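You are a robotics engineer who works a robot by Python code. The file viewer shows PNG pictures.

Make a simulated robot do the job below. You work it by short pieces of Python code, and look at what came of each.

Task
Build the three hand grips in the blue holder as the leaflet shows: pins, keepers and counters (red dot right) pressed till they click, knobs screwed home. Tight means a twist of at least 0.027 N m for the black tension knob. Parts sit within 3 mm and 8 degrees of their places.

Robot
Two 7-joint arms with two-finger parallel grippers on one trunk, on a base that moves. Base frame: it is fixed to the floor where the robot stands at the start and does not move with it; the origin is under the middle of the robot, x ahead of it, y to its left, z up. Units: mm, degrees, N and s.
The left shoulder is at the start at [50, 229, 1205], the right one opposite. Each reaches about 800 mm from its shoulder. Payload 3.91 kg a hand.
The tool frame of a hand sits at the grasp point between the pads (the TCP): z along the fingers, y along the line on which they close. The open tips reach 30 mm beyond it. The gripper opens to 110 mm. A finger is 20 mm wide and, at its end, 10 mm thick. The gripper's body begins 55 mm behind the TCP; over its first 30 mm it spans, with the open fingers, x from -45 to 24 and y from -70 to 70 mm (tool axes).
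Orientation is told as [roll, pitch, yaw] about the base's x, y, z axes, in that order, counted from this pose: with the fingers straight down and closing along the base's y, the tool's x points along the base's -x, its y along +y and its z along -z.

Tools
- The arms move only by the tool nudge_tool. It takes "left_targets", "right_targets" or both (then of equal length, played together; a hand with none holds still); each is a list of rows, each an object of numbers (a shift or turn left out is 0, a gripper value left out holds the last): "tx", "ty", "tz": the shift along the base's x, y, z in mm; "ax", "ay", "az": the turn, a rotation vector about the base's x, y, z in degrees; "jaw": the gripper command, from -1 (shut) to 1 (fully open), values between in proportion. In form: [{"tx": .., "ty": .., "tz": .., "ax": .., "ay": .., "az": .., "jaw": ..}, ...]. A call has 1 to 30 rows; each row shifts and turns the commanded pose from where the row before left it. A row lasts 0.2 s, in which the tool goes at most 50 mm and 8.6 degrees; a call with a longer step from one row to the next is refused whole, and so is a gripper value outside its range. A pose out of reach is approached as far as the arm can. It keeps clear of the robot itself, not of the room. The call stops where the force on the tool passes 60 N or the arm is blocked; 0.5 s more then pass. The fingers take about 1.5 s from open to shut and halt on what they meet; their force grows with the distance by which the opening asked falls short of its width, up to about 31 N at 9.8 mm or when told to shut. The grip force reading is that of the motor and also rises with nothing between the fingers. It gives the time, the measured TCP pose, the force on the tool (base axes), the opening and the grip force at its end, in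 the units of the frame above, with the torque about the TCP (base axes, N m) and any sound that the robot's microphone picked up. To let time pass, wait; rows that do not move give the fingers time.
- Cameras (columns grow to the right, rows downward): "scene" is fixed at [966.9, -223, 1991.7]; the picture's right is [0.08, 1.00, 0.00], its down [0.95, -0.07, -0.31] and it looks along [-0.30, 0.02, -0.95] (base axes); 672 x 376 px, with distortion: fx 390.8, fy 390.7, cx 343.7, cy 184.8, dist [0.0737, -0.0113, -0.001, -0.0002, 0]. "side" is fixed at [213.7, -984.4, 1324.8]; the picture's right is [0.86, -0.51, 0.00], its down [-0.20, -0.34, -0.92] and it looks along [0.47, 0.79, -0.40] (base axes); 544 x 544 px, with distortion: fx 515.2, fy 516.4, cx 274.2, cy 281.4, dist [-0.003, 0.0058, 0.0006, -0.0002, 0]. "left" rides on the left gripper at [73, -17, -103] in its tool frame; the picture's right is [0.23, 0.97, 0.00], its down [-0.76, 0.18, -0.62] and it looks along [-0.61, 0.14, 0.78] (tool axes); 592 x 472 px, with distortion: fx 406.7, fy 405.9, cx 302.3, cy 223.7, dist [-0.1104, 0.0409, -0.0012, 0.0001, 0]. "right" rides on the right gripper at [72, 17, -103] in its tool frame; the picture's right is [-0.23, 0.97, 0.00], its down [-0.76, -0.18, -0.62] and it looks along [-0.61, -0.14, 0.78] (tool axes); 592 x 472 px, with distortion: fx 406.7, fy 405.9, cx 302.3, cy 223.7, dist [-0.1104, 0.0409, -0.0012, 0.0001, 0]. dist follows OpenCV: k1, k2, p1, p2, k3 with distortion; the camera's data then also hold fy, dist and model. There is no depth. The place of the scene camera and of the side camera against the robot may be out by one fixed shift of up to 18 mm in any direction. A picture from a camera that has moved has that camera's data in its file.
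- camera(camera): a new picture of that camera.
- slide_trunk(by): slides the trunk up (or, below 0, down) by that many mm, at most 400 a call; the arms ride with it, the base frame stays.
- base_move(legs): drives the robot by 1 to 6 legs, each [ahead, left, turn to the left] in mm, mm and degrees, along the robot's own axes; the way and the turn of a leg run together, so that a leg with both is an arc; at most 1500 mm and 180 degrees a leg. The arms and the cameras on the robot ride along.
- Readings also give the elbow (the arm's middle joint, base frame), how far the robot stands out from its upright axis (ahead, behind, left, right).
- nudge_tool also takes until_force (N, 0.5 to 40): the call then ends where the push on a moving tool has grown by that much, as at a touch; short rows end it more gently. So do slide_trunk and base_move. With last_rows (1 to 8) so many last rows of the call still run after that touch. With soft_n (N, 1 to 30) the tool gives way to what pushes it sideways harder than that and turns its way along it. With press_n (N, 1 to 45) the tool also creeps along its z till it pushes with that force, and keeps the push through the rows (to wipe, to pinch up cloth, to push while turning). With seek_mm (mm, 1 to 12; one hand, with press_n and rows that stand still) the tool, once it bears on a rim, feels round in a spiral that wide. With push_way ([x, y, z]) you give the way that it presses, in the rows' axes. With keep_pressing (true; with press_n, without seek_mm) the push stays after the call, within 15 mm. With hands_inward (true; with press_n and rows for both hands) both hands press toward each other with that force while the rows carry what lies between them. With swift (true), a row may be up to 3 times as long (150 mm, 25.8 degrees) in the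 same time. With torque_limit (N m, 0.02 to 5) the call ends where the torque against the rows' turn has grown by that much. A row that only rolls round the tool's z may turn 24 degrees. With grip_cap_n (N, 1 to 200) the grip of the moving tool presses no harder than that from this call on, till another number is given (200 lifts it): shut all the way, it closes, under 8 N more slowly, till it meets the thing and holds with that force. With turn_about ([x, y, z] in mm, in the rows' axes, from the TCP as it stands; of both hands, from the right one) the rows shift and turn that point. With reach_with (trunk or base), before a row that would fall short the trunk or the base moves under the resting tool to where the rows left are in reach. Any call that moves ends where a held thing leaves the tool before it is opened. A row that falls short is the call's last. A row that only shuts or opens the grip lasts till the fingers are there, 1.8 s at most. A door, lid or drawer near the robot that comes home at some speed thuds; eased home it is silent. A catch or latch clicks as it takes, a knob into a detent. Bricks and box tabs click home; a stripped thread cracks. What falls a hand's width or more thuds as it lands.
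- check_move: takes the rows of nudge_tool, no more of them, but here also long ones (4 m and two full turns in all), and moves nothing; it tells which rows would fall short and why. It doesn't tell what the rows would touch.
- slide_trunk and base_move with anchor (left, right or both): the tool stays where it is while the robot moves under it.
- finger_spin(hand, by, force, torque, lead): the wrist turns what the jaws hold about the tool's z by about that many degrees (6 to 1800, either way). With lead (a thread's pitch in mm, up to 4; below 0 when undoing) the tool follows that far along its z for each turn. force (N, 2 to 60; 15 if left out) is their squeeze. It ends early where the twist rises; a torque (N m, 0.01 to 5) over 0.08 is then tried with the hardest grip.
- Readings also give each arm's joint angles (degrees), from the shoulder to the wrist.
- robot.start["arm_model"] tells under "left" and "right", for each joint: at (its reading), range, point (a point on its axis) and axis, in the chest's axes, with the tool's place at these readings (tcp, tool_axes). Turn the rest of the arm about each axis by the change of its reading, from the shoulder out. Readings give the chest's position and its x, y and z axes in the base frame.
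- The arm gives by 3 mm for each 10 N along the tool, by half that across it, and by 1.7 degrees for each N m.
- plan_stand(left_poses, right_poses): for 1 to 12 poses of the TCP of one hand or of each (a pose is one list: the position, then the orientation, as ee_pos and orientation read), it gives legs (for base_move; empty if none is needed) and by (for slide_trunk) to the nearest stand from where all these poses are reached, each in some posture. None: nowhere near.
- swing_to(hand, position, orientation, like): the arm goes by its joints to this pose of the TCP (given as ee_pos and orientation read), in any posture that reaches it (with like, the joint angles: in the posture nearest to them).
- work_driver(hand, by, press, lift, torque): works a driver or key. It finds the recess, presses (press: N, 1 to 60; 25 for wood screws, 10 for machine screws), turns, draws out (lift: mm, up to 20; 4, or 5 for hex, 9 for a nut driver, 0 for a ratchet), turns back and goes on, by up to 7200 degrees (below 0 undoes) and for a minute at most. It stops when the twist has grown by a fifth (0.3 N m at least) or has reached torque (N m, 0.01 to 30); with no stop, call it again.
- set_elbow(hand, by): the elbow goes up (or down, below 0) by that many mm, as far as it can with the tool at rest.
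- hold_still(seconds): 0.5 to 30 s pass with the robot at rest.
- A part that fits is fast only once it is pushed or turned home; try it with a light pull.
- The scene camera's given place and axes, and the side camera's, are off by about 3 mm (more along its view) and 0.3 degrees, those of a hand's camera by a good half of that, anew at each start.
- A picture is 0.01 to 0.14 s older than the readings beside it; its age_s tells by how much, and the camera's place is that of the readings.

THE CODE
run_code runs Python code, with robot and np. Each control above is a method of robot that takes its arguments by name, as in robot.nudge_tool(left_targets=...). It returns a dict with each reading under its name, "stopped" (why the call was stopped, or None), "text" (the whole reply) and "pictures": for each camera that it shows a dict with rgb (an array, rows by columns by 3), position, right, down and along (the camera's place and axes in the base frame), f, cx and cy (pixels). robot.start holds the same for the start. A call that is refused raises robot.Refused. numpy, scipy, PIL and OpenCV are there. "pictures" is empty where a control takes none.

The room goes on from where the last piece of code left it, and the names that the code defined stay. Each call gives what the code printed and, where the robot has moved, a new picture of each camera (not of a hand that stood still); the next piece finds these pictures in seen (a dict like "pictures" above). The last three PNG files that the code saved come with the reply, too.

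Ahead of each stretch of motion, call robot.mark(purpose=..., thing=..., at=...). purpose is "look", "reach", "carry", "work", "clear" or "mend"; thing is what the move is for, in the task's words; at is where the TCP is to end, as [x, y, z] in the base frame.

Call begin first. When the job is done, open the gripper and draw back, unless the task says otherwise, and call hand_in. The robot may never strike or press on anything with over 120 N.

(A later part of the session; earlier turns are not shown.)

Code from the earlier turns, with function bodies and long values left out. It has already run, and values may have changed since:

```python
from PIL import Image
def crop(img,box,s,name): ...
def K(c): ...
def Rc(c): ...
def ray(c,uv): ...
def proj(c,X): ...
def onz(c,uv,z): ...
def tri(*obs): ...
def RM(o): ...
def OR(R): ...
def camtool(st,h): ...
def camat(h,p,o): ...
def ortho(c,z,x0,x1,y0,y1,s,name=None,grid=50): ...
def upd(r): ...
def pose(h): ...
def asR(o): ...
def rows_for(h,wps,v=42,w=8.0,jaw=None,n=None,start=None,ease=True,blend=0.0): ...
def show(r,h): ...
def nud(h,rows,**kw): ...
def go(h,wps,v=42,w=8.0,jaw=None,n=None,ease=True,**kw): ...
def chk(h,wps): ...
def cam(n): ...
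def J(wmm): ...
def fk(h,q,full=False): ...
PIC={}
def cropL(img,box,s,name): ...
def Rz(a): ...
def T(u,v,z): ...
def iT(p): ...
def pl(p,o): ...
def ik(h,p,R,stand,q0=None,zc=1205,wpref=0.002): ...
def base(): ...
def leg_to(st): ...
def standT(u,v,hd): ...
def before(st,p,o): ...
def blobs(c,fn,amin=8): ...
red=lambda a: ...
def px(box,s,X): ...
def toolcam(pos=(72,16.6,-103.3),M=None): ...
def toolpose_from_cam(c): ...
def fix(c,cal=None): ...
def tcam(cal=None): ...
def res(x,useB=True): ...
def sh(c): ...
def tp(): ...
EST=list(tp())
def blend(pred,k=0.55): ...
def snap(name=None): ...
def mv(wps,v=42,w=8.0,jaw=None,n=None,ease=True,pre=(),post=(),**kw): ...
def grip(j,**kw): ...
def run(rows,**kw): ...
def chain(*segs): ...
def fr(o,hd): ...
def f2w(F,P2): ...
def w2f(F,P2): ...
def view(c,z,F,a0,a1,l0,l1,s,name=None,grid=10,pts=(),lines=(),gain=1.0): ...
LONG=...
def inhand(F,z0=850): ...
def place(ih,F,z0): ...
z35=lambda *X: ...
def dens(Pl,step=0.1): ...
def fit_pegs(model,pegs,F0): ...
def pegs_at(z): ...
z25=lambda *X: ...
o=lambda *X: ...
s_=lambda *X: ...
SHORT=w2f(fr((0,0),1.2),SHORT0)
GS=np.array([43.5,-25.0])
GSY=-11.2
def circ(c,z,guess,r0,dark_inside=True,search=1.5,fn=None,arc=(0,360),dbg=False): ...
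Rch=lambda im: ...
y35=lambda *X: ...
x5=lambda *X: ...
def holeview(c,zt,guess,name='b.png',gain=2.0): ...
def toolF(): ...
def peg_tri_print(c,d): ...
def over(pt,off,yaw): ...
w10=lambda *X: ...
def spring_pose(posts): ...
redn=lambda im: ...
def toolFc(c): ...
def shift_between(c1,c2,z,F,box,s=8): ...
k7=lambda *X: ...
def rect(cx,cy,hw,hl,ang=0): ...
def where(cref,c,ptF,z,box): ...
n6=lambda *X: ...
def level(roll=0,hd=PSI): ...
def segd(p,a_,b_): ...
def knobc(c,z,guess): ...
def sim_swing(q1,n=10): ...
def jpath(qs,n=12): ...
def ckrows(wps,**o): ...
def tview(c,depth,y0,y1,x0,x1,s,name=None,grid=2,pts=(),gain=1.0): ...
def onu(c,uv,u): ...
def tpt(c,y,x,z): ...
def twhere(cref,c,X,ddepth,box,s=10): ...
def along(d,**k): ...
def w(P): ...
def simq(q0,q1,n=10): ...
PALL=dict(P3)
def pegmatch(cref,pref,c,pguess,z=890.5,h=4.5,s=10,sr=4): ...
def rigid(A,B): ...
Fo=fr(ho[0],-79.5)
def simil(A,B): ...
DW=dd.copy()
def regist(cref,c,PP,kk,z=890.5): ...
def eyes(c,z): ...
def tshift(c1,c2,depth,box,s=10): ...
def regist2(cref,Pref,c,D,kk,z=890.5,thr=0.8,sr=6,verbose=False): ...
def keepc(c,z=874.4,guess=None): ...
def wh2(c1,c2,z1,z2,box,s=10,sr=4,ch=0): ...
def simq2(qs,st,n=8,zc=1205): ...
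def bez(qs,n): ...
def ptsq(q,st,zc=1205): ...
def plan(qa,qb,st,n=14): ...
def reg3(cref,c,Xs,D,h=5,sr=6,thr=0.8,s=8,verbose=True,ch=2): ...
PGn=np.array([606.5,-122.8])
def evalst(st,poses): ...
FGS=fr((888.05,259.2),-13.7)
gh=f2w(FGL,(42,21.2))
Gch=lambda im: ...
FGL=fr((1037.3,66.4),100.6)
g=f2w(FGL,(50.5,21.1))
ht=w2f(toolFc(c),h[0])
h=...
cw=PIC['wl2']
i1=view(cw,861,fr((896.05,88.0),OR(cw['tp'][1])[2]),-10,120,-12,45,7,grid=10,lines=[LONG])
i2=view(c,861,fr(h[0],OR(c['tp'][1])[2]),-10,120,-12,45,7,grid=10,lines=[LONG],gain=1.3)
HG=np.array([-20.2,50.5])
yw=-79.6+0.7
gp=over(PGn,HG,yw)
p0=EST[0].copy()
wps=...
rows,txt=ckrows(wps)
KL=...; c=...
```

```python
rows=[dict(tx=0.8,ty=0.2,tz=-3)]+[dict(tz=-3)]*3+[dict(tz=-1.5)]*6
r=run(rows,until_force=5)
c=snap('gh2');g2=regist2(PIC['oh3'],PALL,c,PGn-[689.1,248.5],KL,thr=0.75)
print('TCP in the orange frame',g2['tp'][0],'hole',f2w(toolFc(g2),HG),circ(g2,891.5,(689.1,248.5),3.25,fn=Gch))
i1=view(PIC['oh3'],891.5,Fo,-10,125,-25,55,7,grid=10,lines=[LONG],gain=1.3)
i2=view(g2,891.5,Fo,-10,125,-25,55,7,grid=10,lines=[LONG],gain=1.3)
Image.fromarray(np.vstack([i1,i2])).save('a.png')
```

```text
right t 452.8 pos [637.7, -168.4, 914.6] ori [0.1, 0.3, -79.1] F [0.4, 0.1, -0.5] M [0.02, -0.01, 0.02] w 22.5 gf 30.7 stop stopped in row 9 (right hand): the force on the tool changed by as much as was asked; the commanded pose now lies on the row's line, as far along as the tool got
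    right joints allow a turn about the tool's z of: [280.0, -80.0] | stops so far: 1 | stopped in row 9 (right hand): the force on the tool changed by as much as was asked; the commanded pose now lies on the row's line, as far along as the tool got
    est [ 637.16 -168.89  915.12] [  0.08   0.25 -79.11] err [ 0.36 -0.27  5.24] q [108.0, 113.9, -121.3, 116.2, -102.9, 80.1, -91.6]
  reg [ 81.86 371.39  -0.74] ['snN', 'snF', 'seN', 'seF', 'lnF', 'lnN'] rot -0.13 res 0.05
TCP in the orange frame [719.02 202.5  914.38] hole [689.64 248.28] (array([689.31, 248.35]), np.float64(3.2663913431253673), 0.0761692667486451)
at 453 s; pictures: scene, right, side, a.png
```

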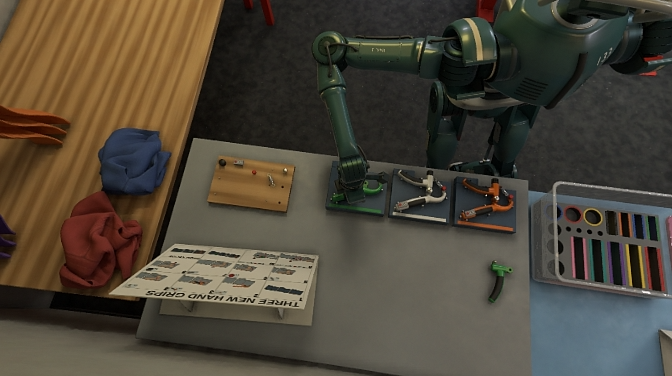

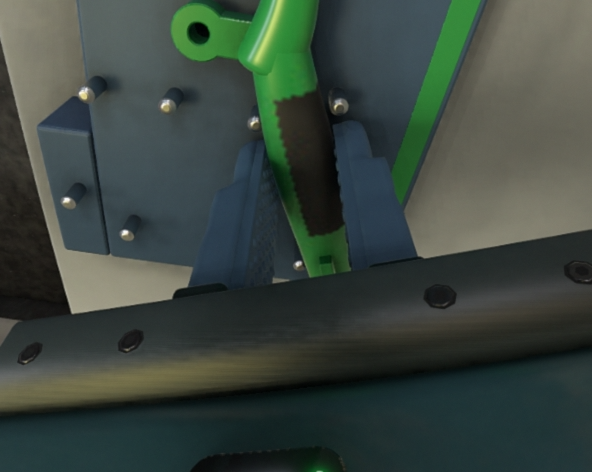

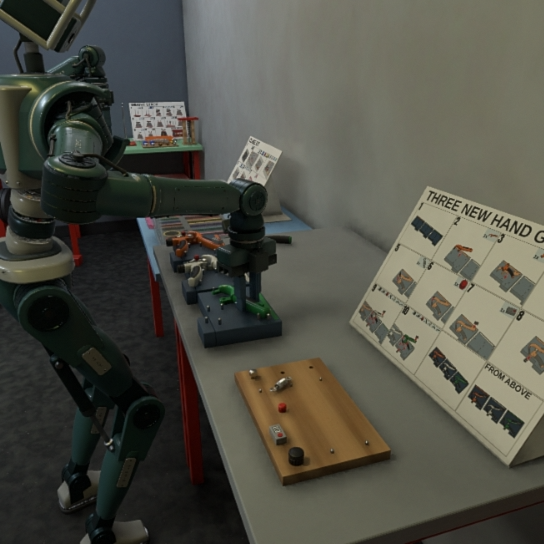

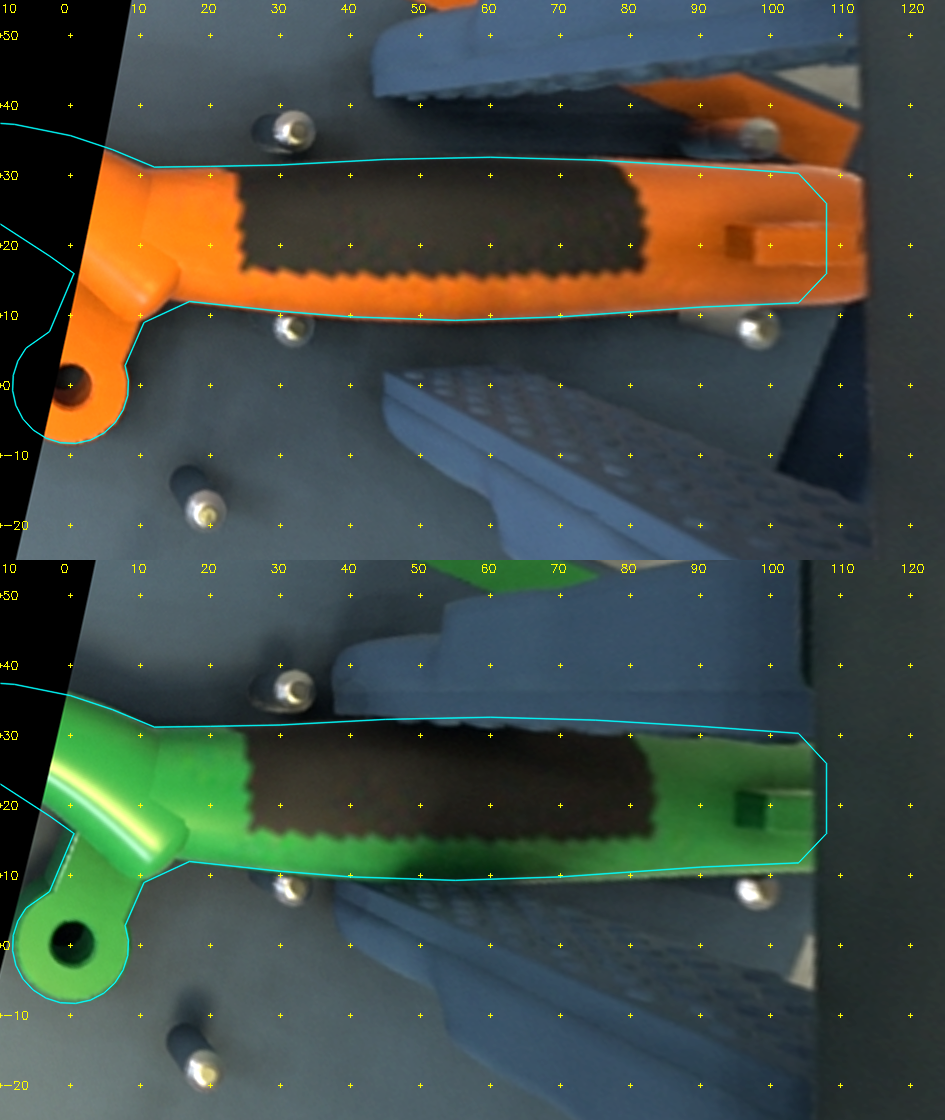

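```python
robot.mark(purpose='clear', thing='green long handle', at=[637,-169,955])
r=grip(J(40));c=snap('gh3');g3=regist2(PIC['oh3'],PALL,c,PGn-[689.1,248.5],KL,thr=0.75)
hG=circ(g3,891.5,(689.1,248.5),3.25,fn=Gch);print(hG);DG=(c['tp'][0]-g3['tp'][0]);print(DG)
g=f2w(FGS,GS);yw=FGS[2]+GSY;gh=f2w(FGS,GS+[-8,2])
robot.mark(purpose='reach', thing='green short handle', at=[float(g[0]),float(g[1]),883.5])
p0=EST[0].copy()
wps=[(p0+[0,0,28],None),(p0+[25,25,50],[0,0,-74]),(np.r_[gh-[25,35],958],[0,0,yw-5]),(np.r_[gh,925],[0,0,yw])]
rows,txt=ckrows(wps,jaw=J(42));print(len(rows),txt)
if 'every row' in txt:
    r=run(rows+[{}])
    c=snap('gs0');h=circ(c,869,FGS[:2],3.25,fn=Gch,search=2.5);print(h)
    view(c,860.5,fr(h[0],FGS[2]),-30,110,-70,15,7,'a.png',grid=10,lines=[SHORT],gain=1.2)
```

```text
right t 453.3 pos [637.5, -168.4, 914.5] ori [0.1, 0.3, -79.1] F [0.4, -0.4, -0.9] M [-0.03, 0.0, -0.01] w 39.8 gf 0.0 stop None
    right joints allow a turn about the tool's z of: [280.0, -80.0] | stops so far: 1
  reg [ 81.83 371.38  -0.73] ['snN', 'snF', 'seN', 'seF', 'lnF', 'lnN'] rot -0.15 res 0.06
(array([689.35, 248.4 ]), np.float64(3.2581621003291708), 0.09876788822430793)
[ -81.83 -371.38    0.73]
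14 every row is in reach
right t 456.7 pos [917.0, 229.5, 925.3] ori [-0.1, -0.2, -24.9] F [0.3, -1.0, -0.5] M [0.0, 0.01, 0.01] w 41.6 gf 0.0 stop None
    right joints allow a turn about the tool's z of: [280.0, -60.0] | stops so far: 1
    est [917.31 229.2  924.94] [ -0.05  -0.16 -24.9 ] err [ 0.21  0.75 -0.06] q [91.8, 22.3, -110.8, 71.5, -82.0, 71.6, -103.4]
(array([888.28, 259.03]), np.float64(3.350240633574944), 0.032676838597002655)
at 457 s; pictures: scene, right, side, a.png
```

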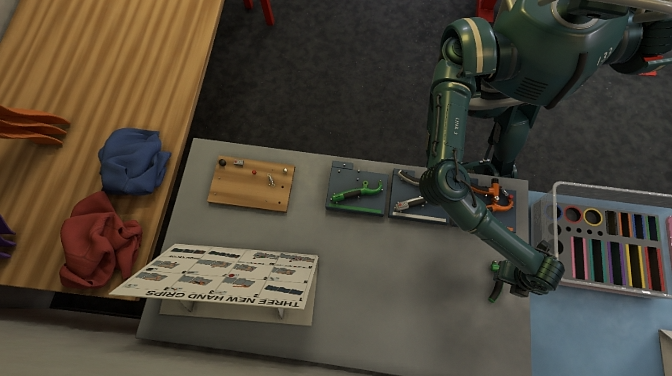

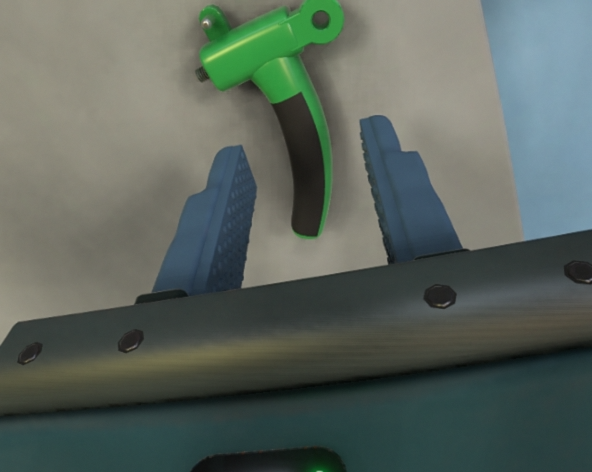

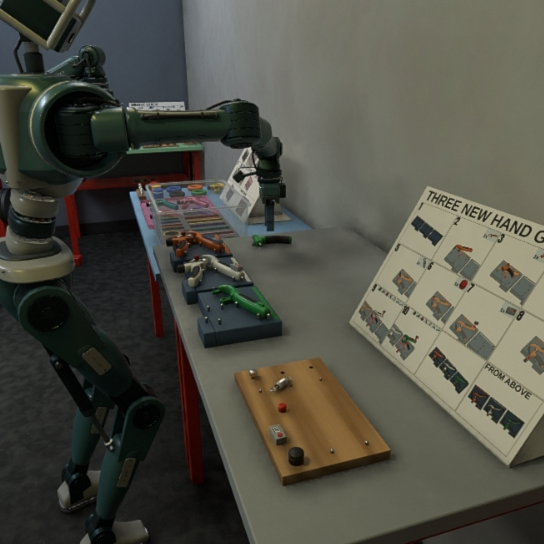

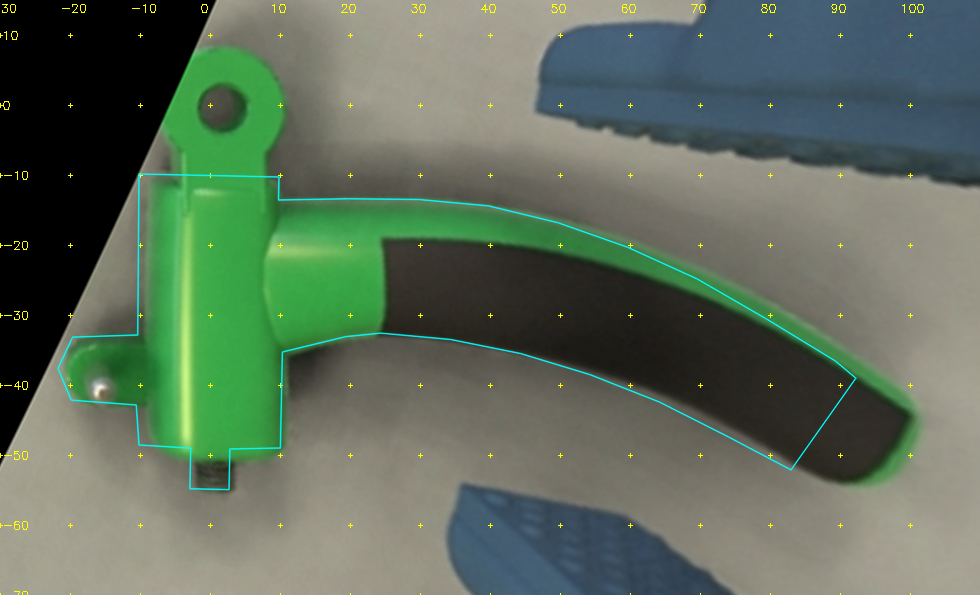

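```python
FGS=fr(h[0],-13.1);yw=FGS[2]+GSY;g=over(h[0],(16.5,47.4),yw)
r=mv([(np.r_[g,903],[0,0,yw]),(np.r_[g,884.0],[0,0,yw])],v=20,jaw=J(36))
c=snap('gs1');h=circ(c,869,FGS[:2],3.25,fn=Gch);ht=w2f(toolFc(c),h[0]);print(h,ht)
if np.linalg.norm(ht-[16.5,47.4])<2.5 and h[2]<0.2:
    r=grip(-1);c=snap('gs2');h=circ(c,869,h[0],3.25,fn=Gch);print(h,w2f(toolFc(c),h[0]))
co=PIC['os2'];ho=circ(co,869,onz(co,[327,17],869),3.25,fn=Rch)
yc=OR(c['tp'][1])[2];yo=OR(co['tp'][1])[2]
i1=view(co,860.5,fr(ho[0],yo-GSY),-30,110,-60,15,7,grid=10,lines=[SHORT],gain=1.0)
i2=view(c,860.5,fr(h[0],yc-GSY),-30,110,-60,15,7,grid=10,lines=[SHORT],gain=1.2)
Image.fromarray(np.vstack([i1,i2])).save('a.png')
```

```text
right t 458.0 pos [924.5, 224.4, 882.9] ori [0.0, -0.3, -24.5] F [-0.7, -0.3, 0.0] M [0.01, -0.03, -0.02] w 35.6 gf 0.1 stop None
    right joints allow a turn about the tool's z of: [290.0, -60.0] | stops so far: 1
    est [924.45 224.35 883.53] [ -0.05  -0.2  -24.37] err [-0.25 -0.14 -0.47] q [87.0, 20.7, -111.5, 66.4, -83.6, 68.2, -106.5]
(array([888.07, 259.17]), np.float64(3.3246031673726635), 0.05028454585032871) [16.7  47.51]
right t 458.7 pos [924.5, 224.2, 882.8] ori [0.0, -0.3, -24.5] F [0.2, 0.1, 0.3] M [0.01, 0.02, 0.03] w 19.1 gf 30.8 stop None
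    right joints allow a turn about the tool's z of: [290.0, -60.0] | stops so far: 1
(array([888.01, 259.41]), np.float64(3.3338078711809707), 0.05223752706079132) [17.06 47.61]
at 459 s; pictures: scene, right, side, a.png
```

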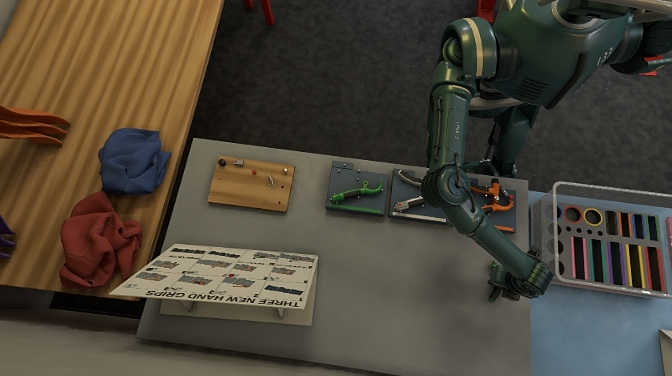

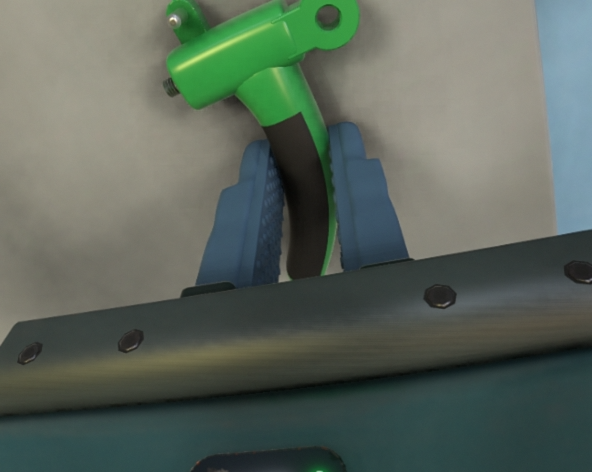

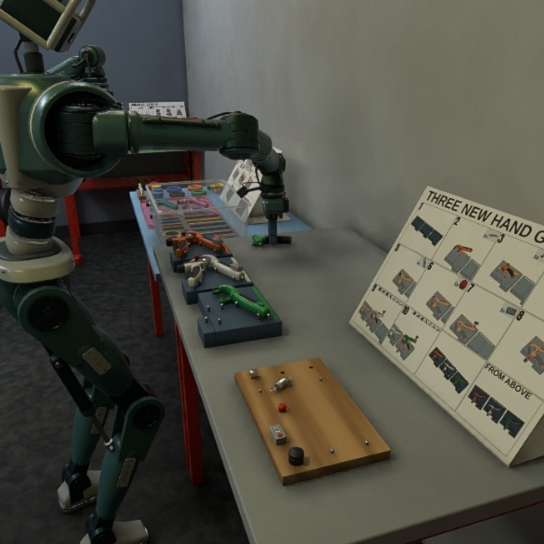

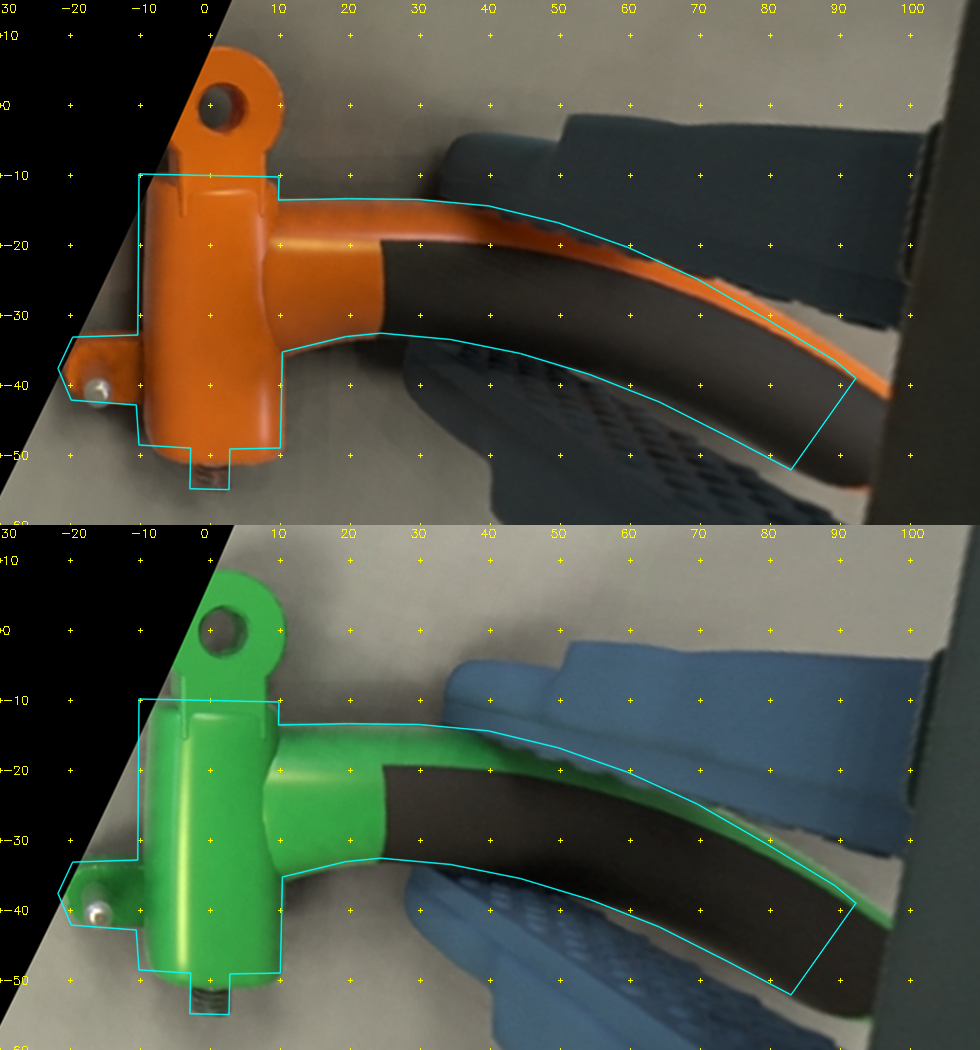

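```python
HS=np.array([17.05,47.6]);yw=-113.35;PGn=hG[0]+DG[:2]
gp=over(PGn,HS,yw);print(gp)
robot.mark(purpose='carry', thing='green short handle', at=[float(gp[0]),float(gp[1]),916])
p0=EST[0].copy()
wps=[(p0+[0,0,30],None),(p0+[-28,-32,82],[0,0,-31]),(np.r_[gp+[22,24],964],[0,0,-108]),(np.r_[gp,929],[0,0,yw])]
rows,txt=ckrows(wps);print(len(rows),txt)
if 'every row' in txt:
    r=run(rows+[{}])
    c=snap('gh4')
    g4=regist2(PIC['wh6'],{k:v+DW+[-1,-1] for k,v in PALL.items()},c,DG[:2]-DW+[1,1],['snF','lnN','leN','leF','snN'],verbose=True,thr=0.7)
    zt=EST[0][2]-14.5;hu=circ(c,zt,f2w(toolFc(c),HS),3.25,fn=Gch);print(zt,hu,w2f(toolFc(c),hu[0]))
    view(c,892,fr(hu[0],-102.2),-8,12,-8,8,50,'a.png',grid=2,pts=[(0,0,3.2)],gain=2.0)
```

```text
[ 573.   -159.92]
16 every row is in reach
right t 462.4 pos [573.3, -161.5, 931.2] ori [0.1, 0.5, -113.1] F [0.5, -0.9, -0.9] M [0.01, 0.01, -0.01] w 19.1 gf 30.9 stop None
    right joints allow a turn about the tool's z of: [240.0, -110.0] | stops so far: 1
    est [ 573.09 -160.82  930.05] [   0.05    0.19 -113.22] err [ 0.09 -0.9   1.05] q [107.5, 128.9, -115.6, 126.4, -105.4, 86.8, -62.6]
[('snF', array([ -40.7, -185.3]), 0.9), ('lnN', array([ -40.7, -185.3]), 0.84), ('leN', array([ -40.9, -185.3]), 0.79), ('leF', array([ -41. , -185.3]), 0.74), ('snN', array([ -40.4, -179.6]), 0.58)]
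  reg [ 40.84 185.41   0.23] ['snF', 'lnN', 'leN', 'leF'] rot -0.14 res 0.06
915.5505389980843 (array([ 607.3 , -123.84]), np.float64(3.3005028053132626), 0.054197816199694104) [16.86 47.47]
at 462 s; pictures: scene, right, side, a.png
```

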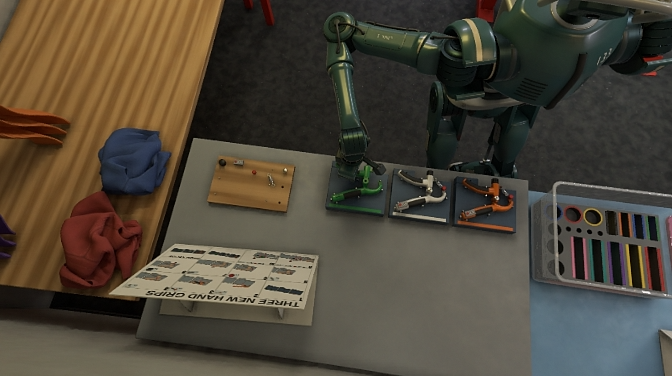

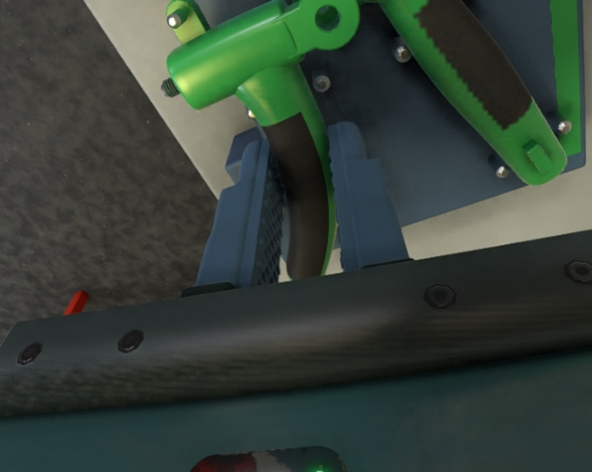

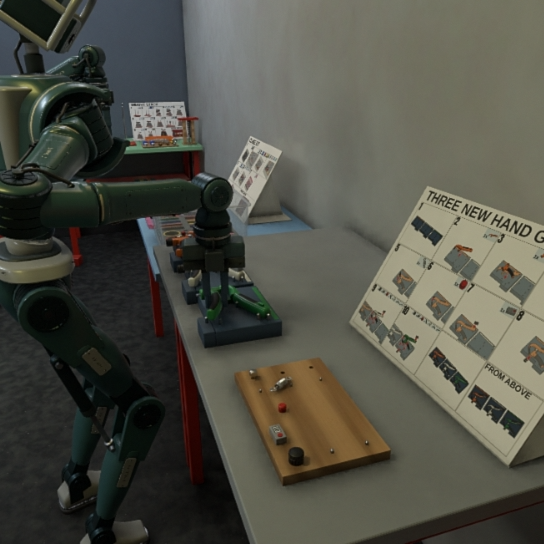

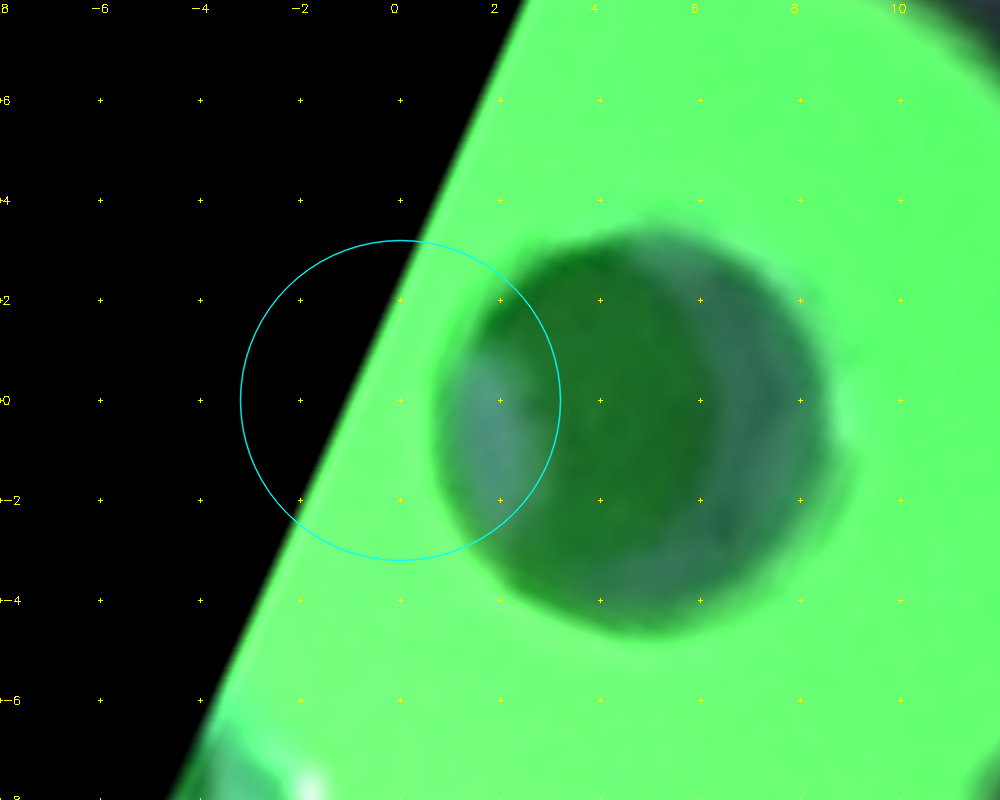

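```python
r=run([dict(tx=-1.0,ty=0.7,tz=-3),dict(tz=-4),dict(tz=-3)],until_force=4)
c=snap('gh5')
g5=regist2(PIC['wh6'],{k:v+DW+[-1,-1] for k,v in PALL.items()},c,DG[:2]-DW+[1,1],['snF','lnN','leN','leF','snN'],thr=0.7)
zt=g5['tp'][0][2]-14.5;hu=circ(g5,zt,f2w(toolFc(g5),HS),3.25,fn=Gch);print(zt,hu,w2f(fr(hu[0],-102.2),[646.8,62.4]))
ims=[view(g5,z,fr(hu[0],-102.2),-6,10,-7,7,40,grid=2,pts=[(0,0,3.2)],gain=2.2) for z in (891.5,882)]
Image.fromarray(np.hstack(ims)).save('a.png')
```

```text
right t 463.3 pos [571.9, -161.2, 920.9] ori [0.1, 0.4, -113.1] F [-0.5, 0.5, 0.7] M [0.0, 0.01, 0.02] w 19.1 gf 31.7 stop None
    right joints allow a turn about the tool's z of: [250.0, -110.0] | stops so far: 1
    est [ 572.15 -160.29  920.42] [   0.07    0.31 -113.16] err [ 0.06 -0.17  0.37] q [107.1, 128.7, -117.4, 126.0, -106.5, 84.9, -62.4]
  reg [ 41.02 185.63   0.42] ['snF', 'lnN', 'leN', 'leF'] rot -0.11 res 0.09
906.3365862140193 (array([647.35,  62.26]), np.float64(3.2164729642993857), 0.0999131327699947) [-0.02 -0.57]
at 463 s; pictures: scene, right, side, a.png
```

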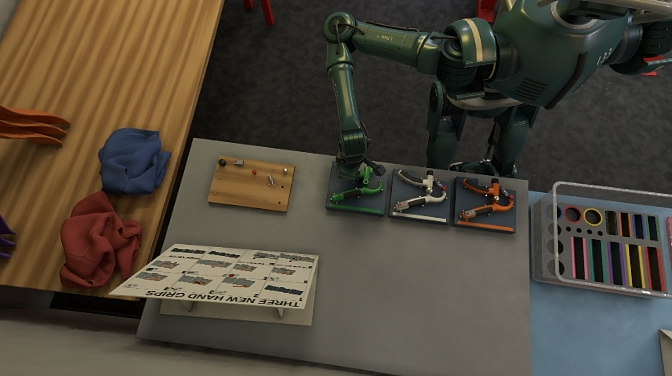

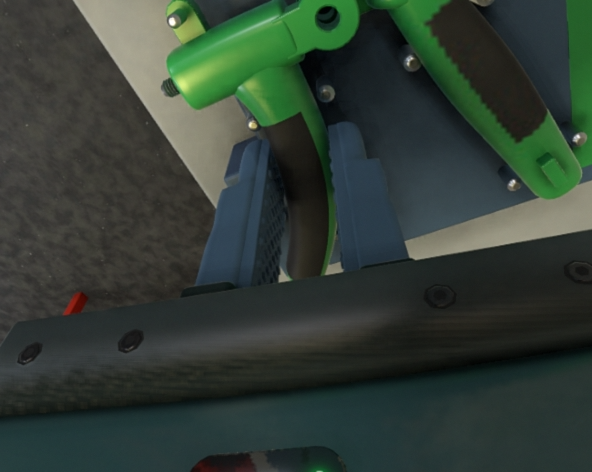

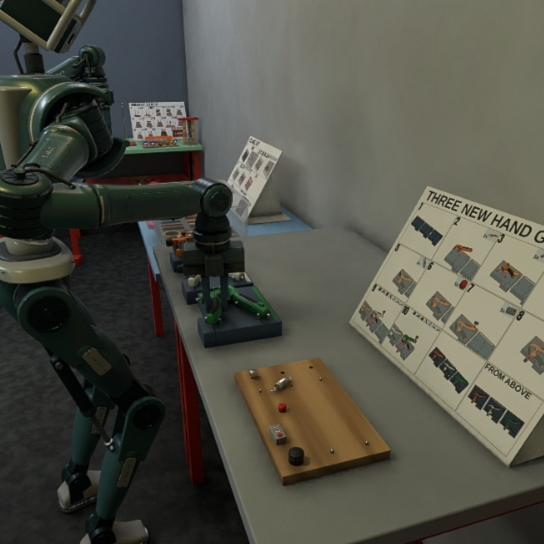

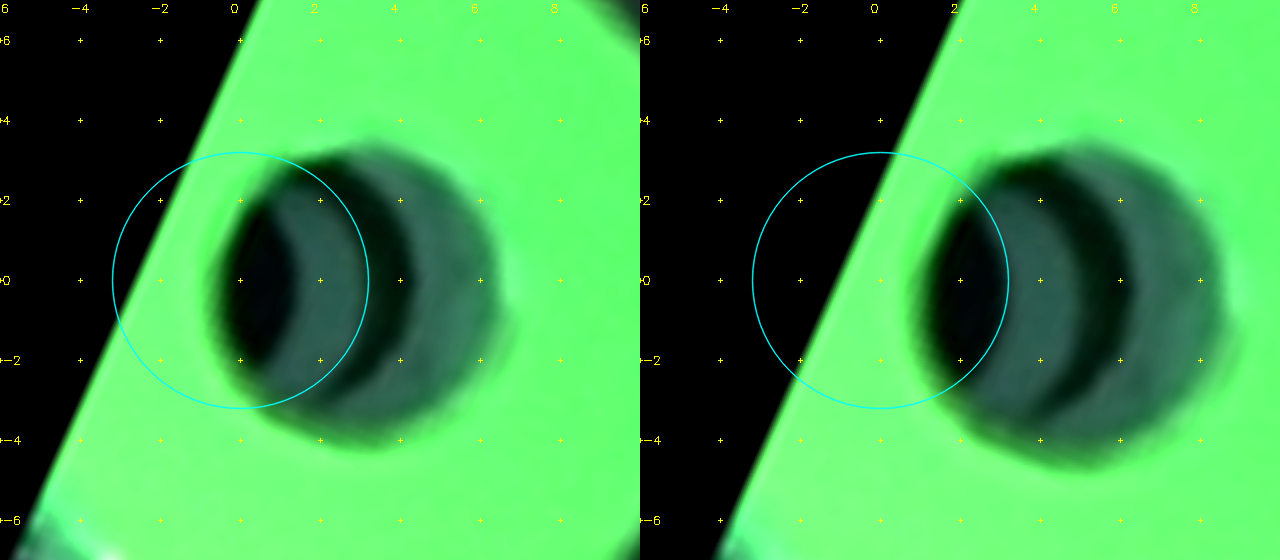

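```python
r=run([dict(tx=-0.45,ty=0.1,tz=-1.2)]+[dict(tz=-1.3)]*6,until_force=4)
c=snap('gh6')
g6=regist2(PIC['wh6'],{k:v+DW+[-1,-1] for k,v in PALL.items()},c,DG[:2]-DW+[1,1],['snF','lnN','leN','leF','snN'],thr=0.7)
zt=g6['tp'][0][2]-14.5;hu=circ(g6,zt,f2w(toolFc(g6),HS),3.25,fn=Gch);print(zt,hu,w2f(fr(hu[0],-102.2),[646.8,62.4]))
ims=[view(g6,z,fr(hu[0],-102.2),-6,10,-7,7,40,grid=2,pts=[(0,0,3.2)],gain=2.5) for z in (891.5,882)]
Image.fromarray(np.hstack(ims)).save('a.png')
```

```text
right t 465.0 pos [572.4, -158.8, 915.6] ori [0.2, 0.4, -113.0] F [-0.6, 0.0, 1.2] M [-0.09, 0.02, -0.01] w 19.1 gf 31.4 stop stopped in row 6 (right hand): the force on the tool changed by as much as was asked; the commanded pose now lies on the row's line, as far along as the tool got
    right joints allow a turn about the tool's z of: [250.0, -110.0] | stops so far: 1 | stopped in row 6 (right hand): the force on the tool changed by as much as was asked; the commanded pose now lies on the row's line, as far along as the tool got
    est [ 573.12 -158.63  916.28] [   0.14    0.33 -112.97] err [1.42 1.56 4.86] q [106.8, 128.5, -118.4, 125.8, -107.0, 83.8, -62.2]
  reg [ 40.04 184.01  -0.73] ['snF', 'lnN', 'leN'] rot -0.04 res 0.08
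901.048966526935 (array([647.25,  62.37]), np.float64(3.1976352078083536), 0.09925224626120488) [ 0.07 -0.44]
at 465 s; pictures: scene, right, side, a.png
```

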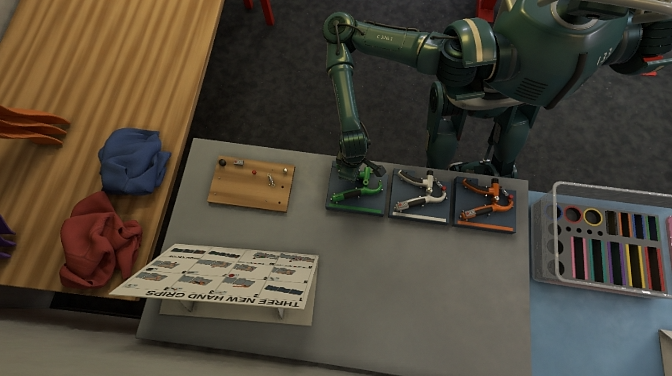

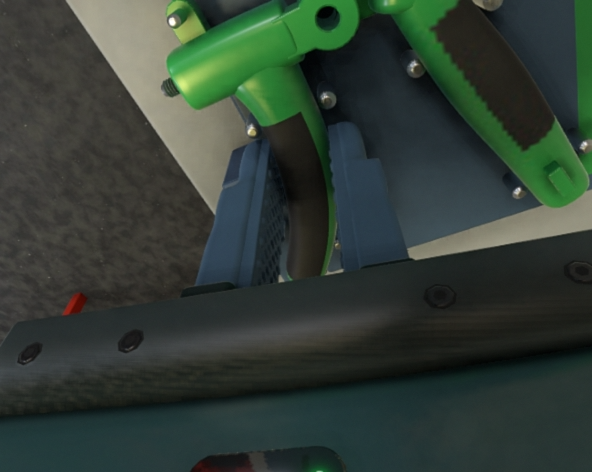

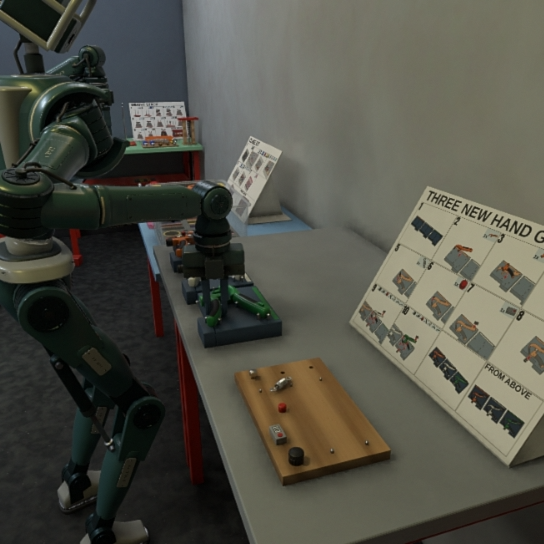

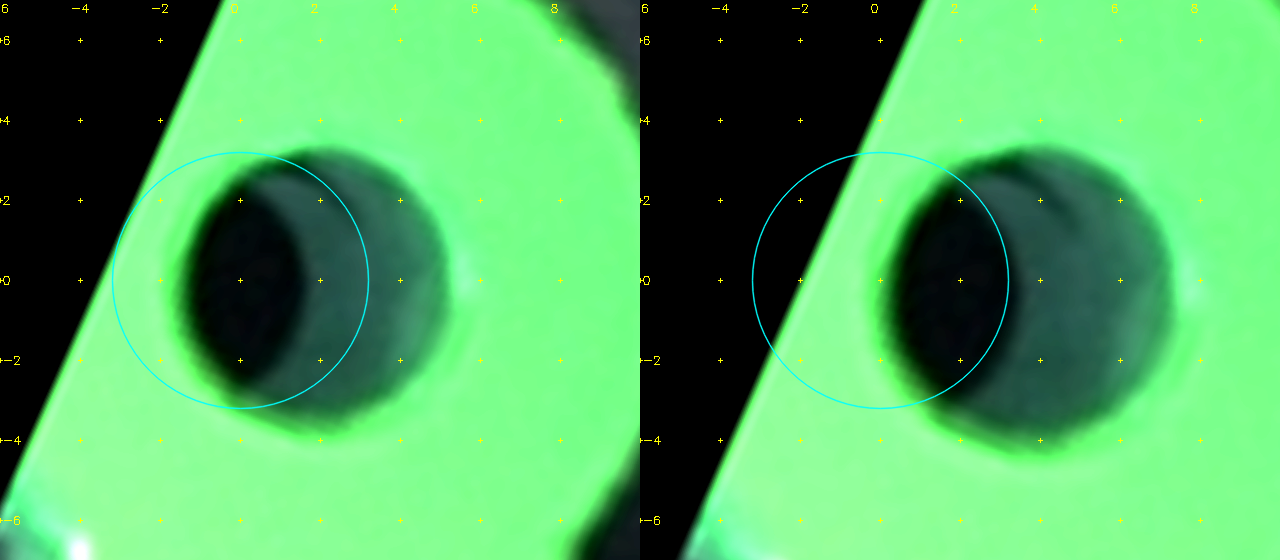

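```python
robot.mark(purpose='clear', thing='green short handle', at=[573,-159,968])
r=grip(J(30));c=snap('gh7');hu2=holeview(c,900.8,f2w(toolFc(c),HS),'b.png',gain=2.5) if False else None
g7=regist2(PIC['gh6'],{k:v+DG[:2] for k,v in PALL.items()},c,np.zeros(2),['snF','lnN','leN','leF','snN'],thr=0.7)
ims=[view(cc,882,fr(f2w(toolFc(PIC['gh6']),HS),-102.2),-6,10,-7,7,30,grid=2,pts=[(0,0,3.2)],gain=2.5) for cc in (PIC['gh6'],g7)]
Image.fromarray(np.hstack(ims)).save('a.png')
p0=EST[0].copy()
r=mv([(p0+[0,0,28],None),(p0+[15,0,55],[0,0,-125])],jaw=J(30))
G2=standT(170,20,10);print(leg_to(G2))
p1=np.array([541.9,-364.5])
robot.mark(purpose='reach', thing='pin for the green grip', at=[541.9,-364.5,903.3])
r=upd(robot.base_move(legs=[leg_to(G2)]));show(r,'right');print(base());EST[:]=list(tp());print(EST[0],OR(EST[1]))
if not r['stopped']:
    wps=[(np.r_[p1+[-20,0],960],[0,0,172]),(np.r_[p1,930],[0,0,168])]
    rows,txt=ckrows(wps,jaw=J(24));print(txt)
    if 'every row' in txt:
        r=run(rows+[{}]);c=snap('gp0')
        ims=[view(cc,877.5,toolFc(cc),-25,25,-25,25,12,grid=5) for cc in (PIC['wp0'],c)]
        Image.fromarray(np.hstack(ims)).save('b.png')
```

```text
right t 465.5 pos [572.4, -158.8, 915.6] ori [0.1, 0.4, -113.0] F [0.1, -0.8, 0.4] M [0.0, 0.0, 0.0] w 30.1 gf 0.0 stop None
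    right joints allow a turn about the tool's z of: [250.0, -110.0] | stops so far: 1
  reg [-0.04  0.02  0.03] ['snF', 'lnN', 'leN', 'leF', 'snN'] rot -0.06 res 0.1
right t 466.7 pos [586.8, -160.0, 971.1] ori [0.0, 0.1, -125.1] F [0.1, 0.4, 0.1] M [-0.03, 0.02, 0.0] w 30.1 gf 0.0 stop None
    right joints allow a turn about the tool's z of: [220.0, -120.0] | stops so far: 1
    est [ 587.29 -159.47  971.48] [  -0.05    0.04 -125.05] err [-0.82 -0.86  0.19] q [108.6, 125.8, -108.7, 126.8, -100.4, 93.7, -48.4]
[-192.48153818952565, -336.6949311992072, -6.1]
right t 470.3 pos [350.7, -521.3, 970.5] ori [-0.1, 0.2, -131.0] F [-0.1, -0.1, 0.2] M [0.0, 0.0, -0.01] w 30.1 gf 0.0 stop None
    stops so far: 1
[174.9 -16.2  -2.2]
[ 351.04 -521.39  969.78] [  -0.13    0.14 -131.09]
every row is in reach
right t 472.5 pos [541.6, -364.4, 930.3] ori [-0.1, 0.3, 167.7] F [-0.5, -0.3, 0.0] M [0.02, 0.0, -0.01] w 24.4 gf 0.1 stop None
    right joints allow a turn about the tool's z of: [110.0, -220.0] | stops so far: 1
    est [ 541.84 -364.56  930.32] [ -0.01   0.11 167.82] err [-0.06 -0.06  0.32] q [103.4, 71.6, -122.0, 116.3, -95.1, 70.8, 54.6]
at 473 s; pictures: scene, right, left, side, a.png, b.png
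```

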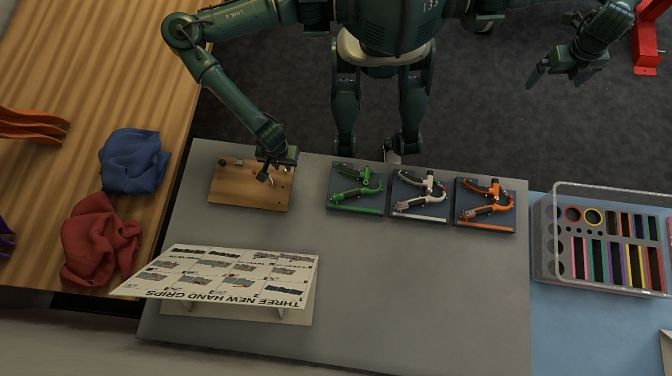

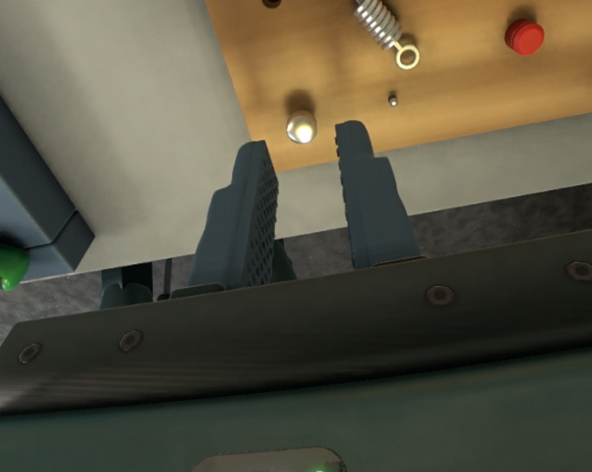

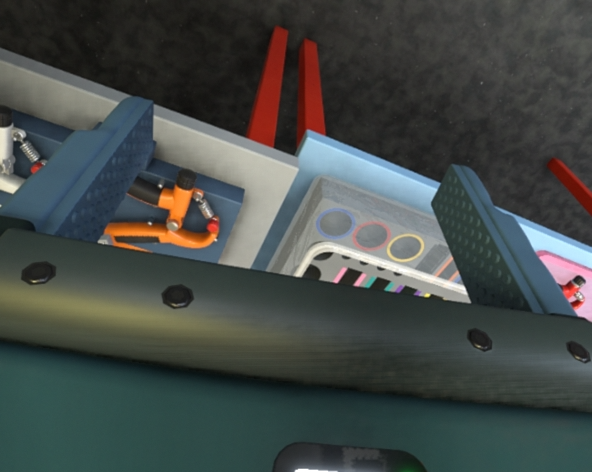

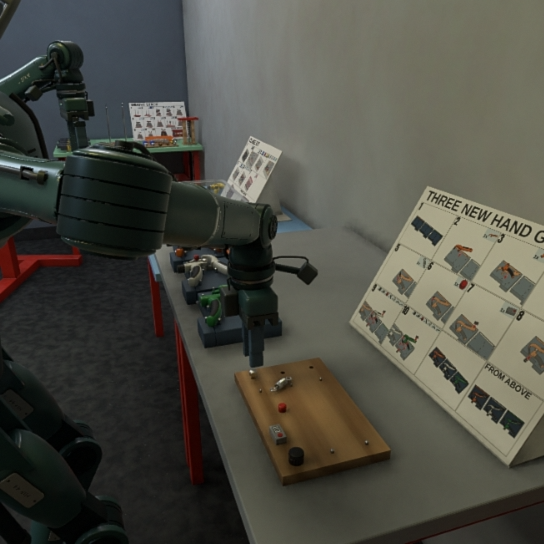

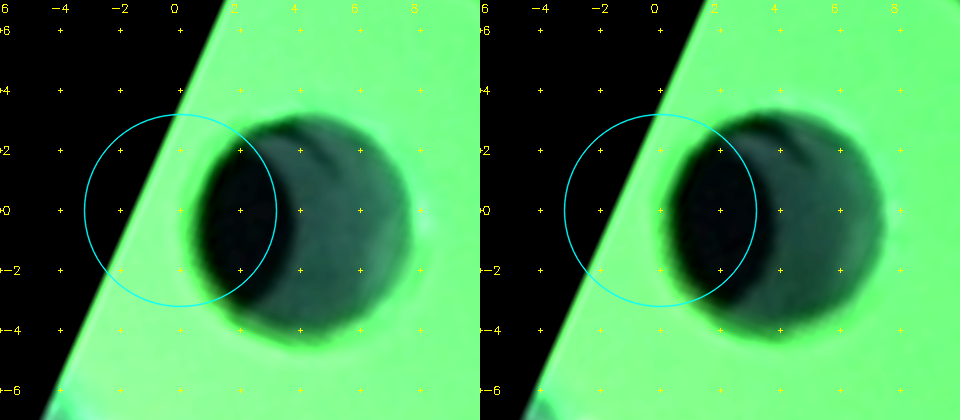

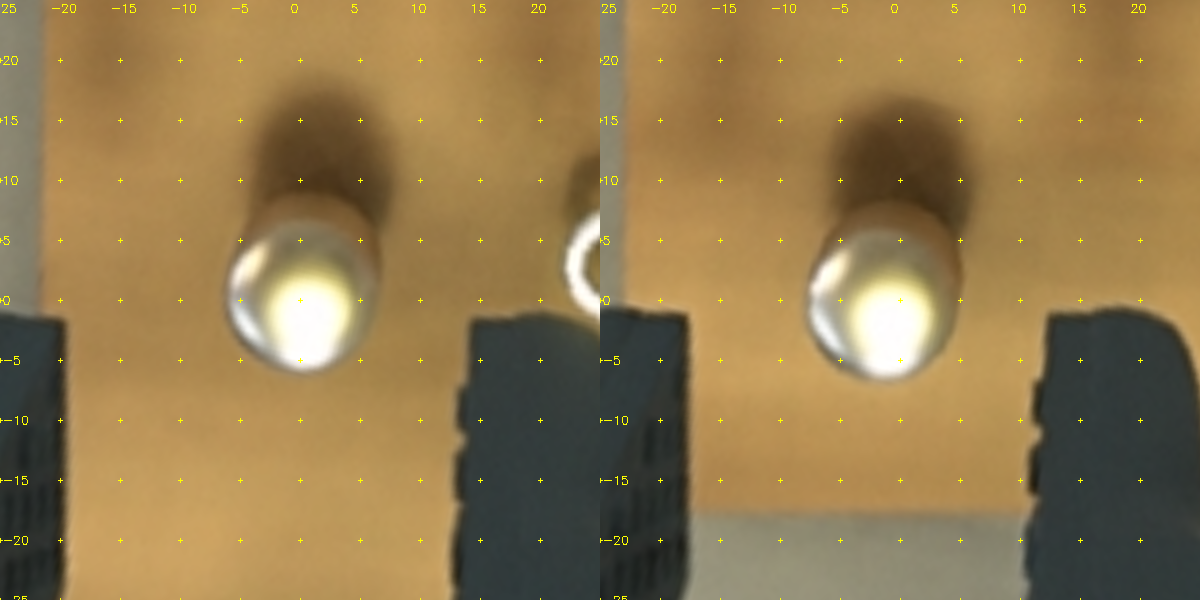

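```python
g=f2w(toolF(),(-1.4,-0.6))
r=mv([(np.r_[g,914],[0,0,168]),(np.r_[g,903.2],[0,0,168])],v=12,jaw=J(22))
c=snap('gp1');t=tshift(PIC['wp1'],c,25.6,(-9,6,-8,11));e=t[0]+[-1.4,-0.9];print(t,e)
if t[1]>0.8 and np.linalg.norm(e)<2.5:
    d=f2w(fr((0,0),toolF()[2]),e)
    r=run(([dict(tx=float(d[0]),ty=float(d[1]))] if np.linalg.norm(e)>0.5 else [])+[dict(jaw=-1.)])
    c=snap('gp2')
    r=run([dict(tz=4),dict(tz=8),dict(tz=14),dict(tz=16)])
    c3=snap('gp3')
    ims=[view(cc,cc['tp'][0][2]-26,toolFc(cc),-14,14,-14,26,12,grid=4,pts=[(0,0,6.5)]) for cc in (PIC['wp2'],c,PIC['wp3'],c3)]
    Image.fromarray(np.hstack(ims)).save('a.png')
```

```text
right t 473.6 pos [541.5, -364.8, 902.8] ori [0.0, 0.1, 168.1] F [0.2, -0.6, -0.7] M [0.02, 0.0, -0.01] w 22.1 gf 0.0 stop None
    right joints allow a turn about the tool's z of: [110.0, -220.0] | stops so far: 1
    est [ 541.25 -363.95  903.36] [ -0.02   0.08 168.05] err [-0.3  -0.88  0.16] q [99.6, 70.3, -123.0, 115.0, -97.7, 66.8, 55.2]
(array([0.7, 1.5]), 0.97) [-0.7  0.6]
right t 474.3 pos [541.6, -364.8, 904.2] ori [0.1, -0.1, 168.1] F [0.1, 0.6, 0.0] M [-0.03, 0.04, 0.01] w 11.0 gf 31.3 stop None
    right joints allow a turn about the tool's z of: [110.0, -220.0] | stops so far: 1
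    est [ 541.52 -363.78  903.55] [ -0.    -0.03 168.07] err [-0.47 -0.39  0.18] q [99.5, 69.8, -122.9, 114.6, -97.3, 67.0, 55.1]
right t 475.6 pos [540.7, -363.8, 946.1] ori [0.1, -0.1, 168.1] F [0.3, -0.1, 0.6] M [-0.04, -0.02, 0.02] w 10.9 gf 31.2 stop None
    right joints allow a turn about the tool's z of: [110.0, -220.0] | stops so far: 1
    est [ 541.04 -363.48  945.77] [  0.05  -0.07 168.07] err [-0.48  0.29  0.22] q [103.9, 72.2, -119.5, 117.2, -93.8, 73.7, 54.3]
at 476 s; pictures: scene, right, side, a.png
```

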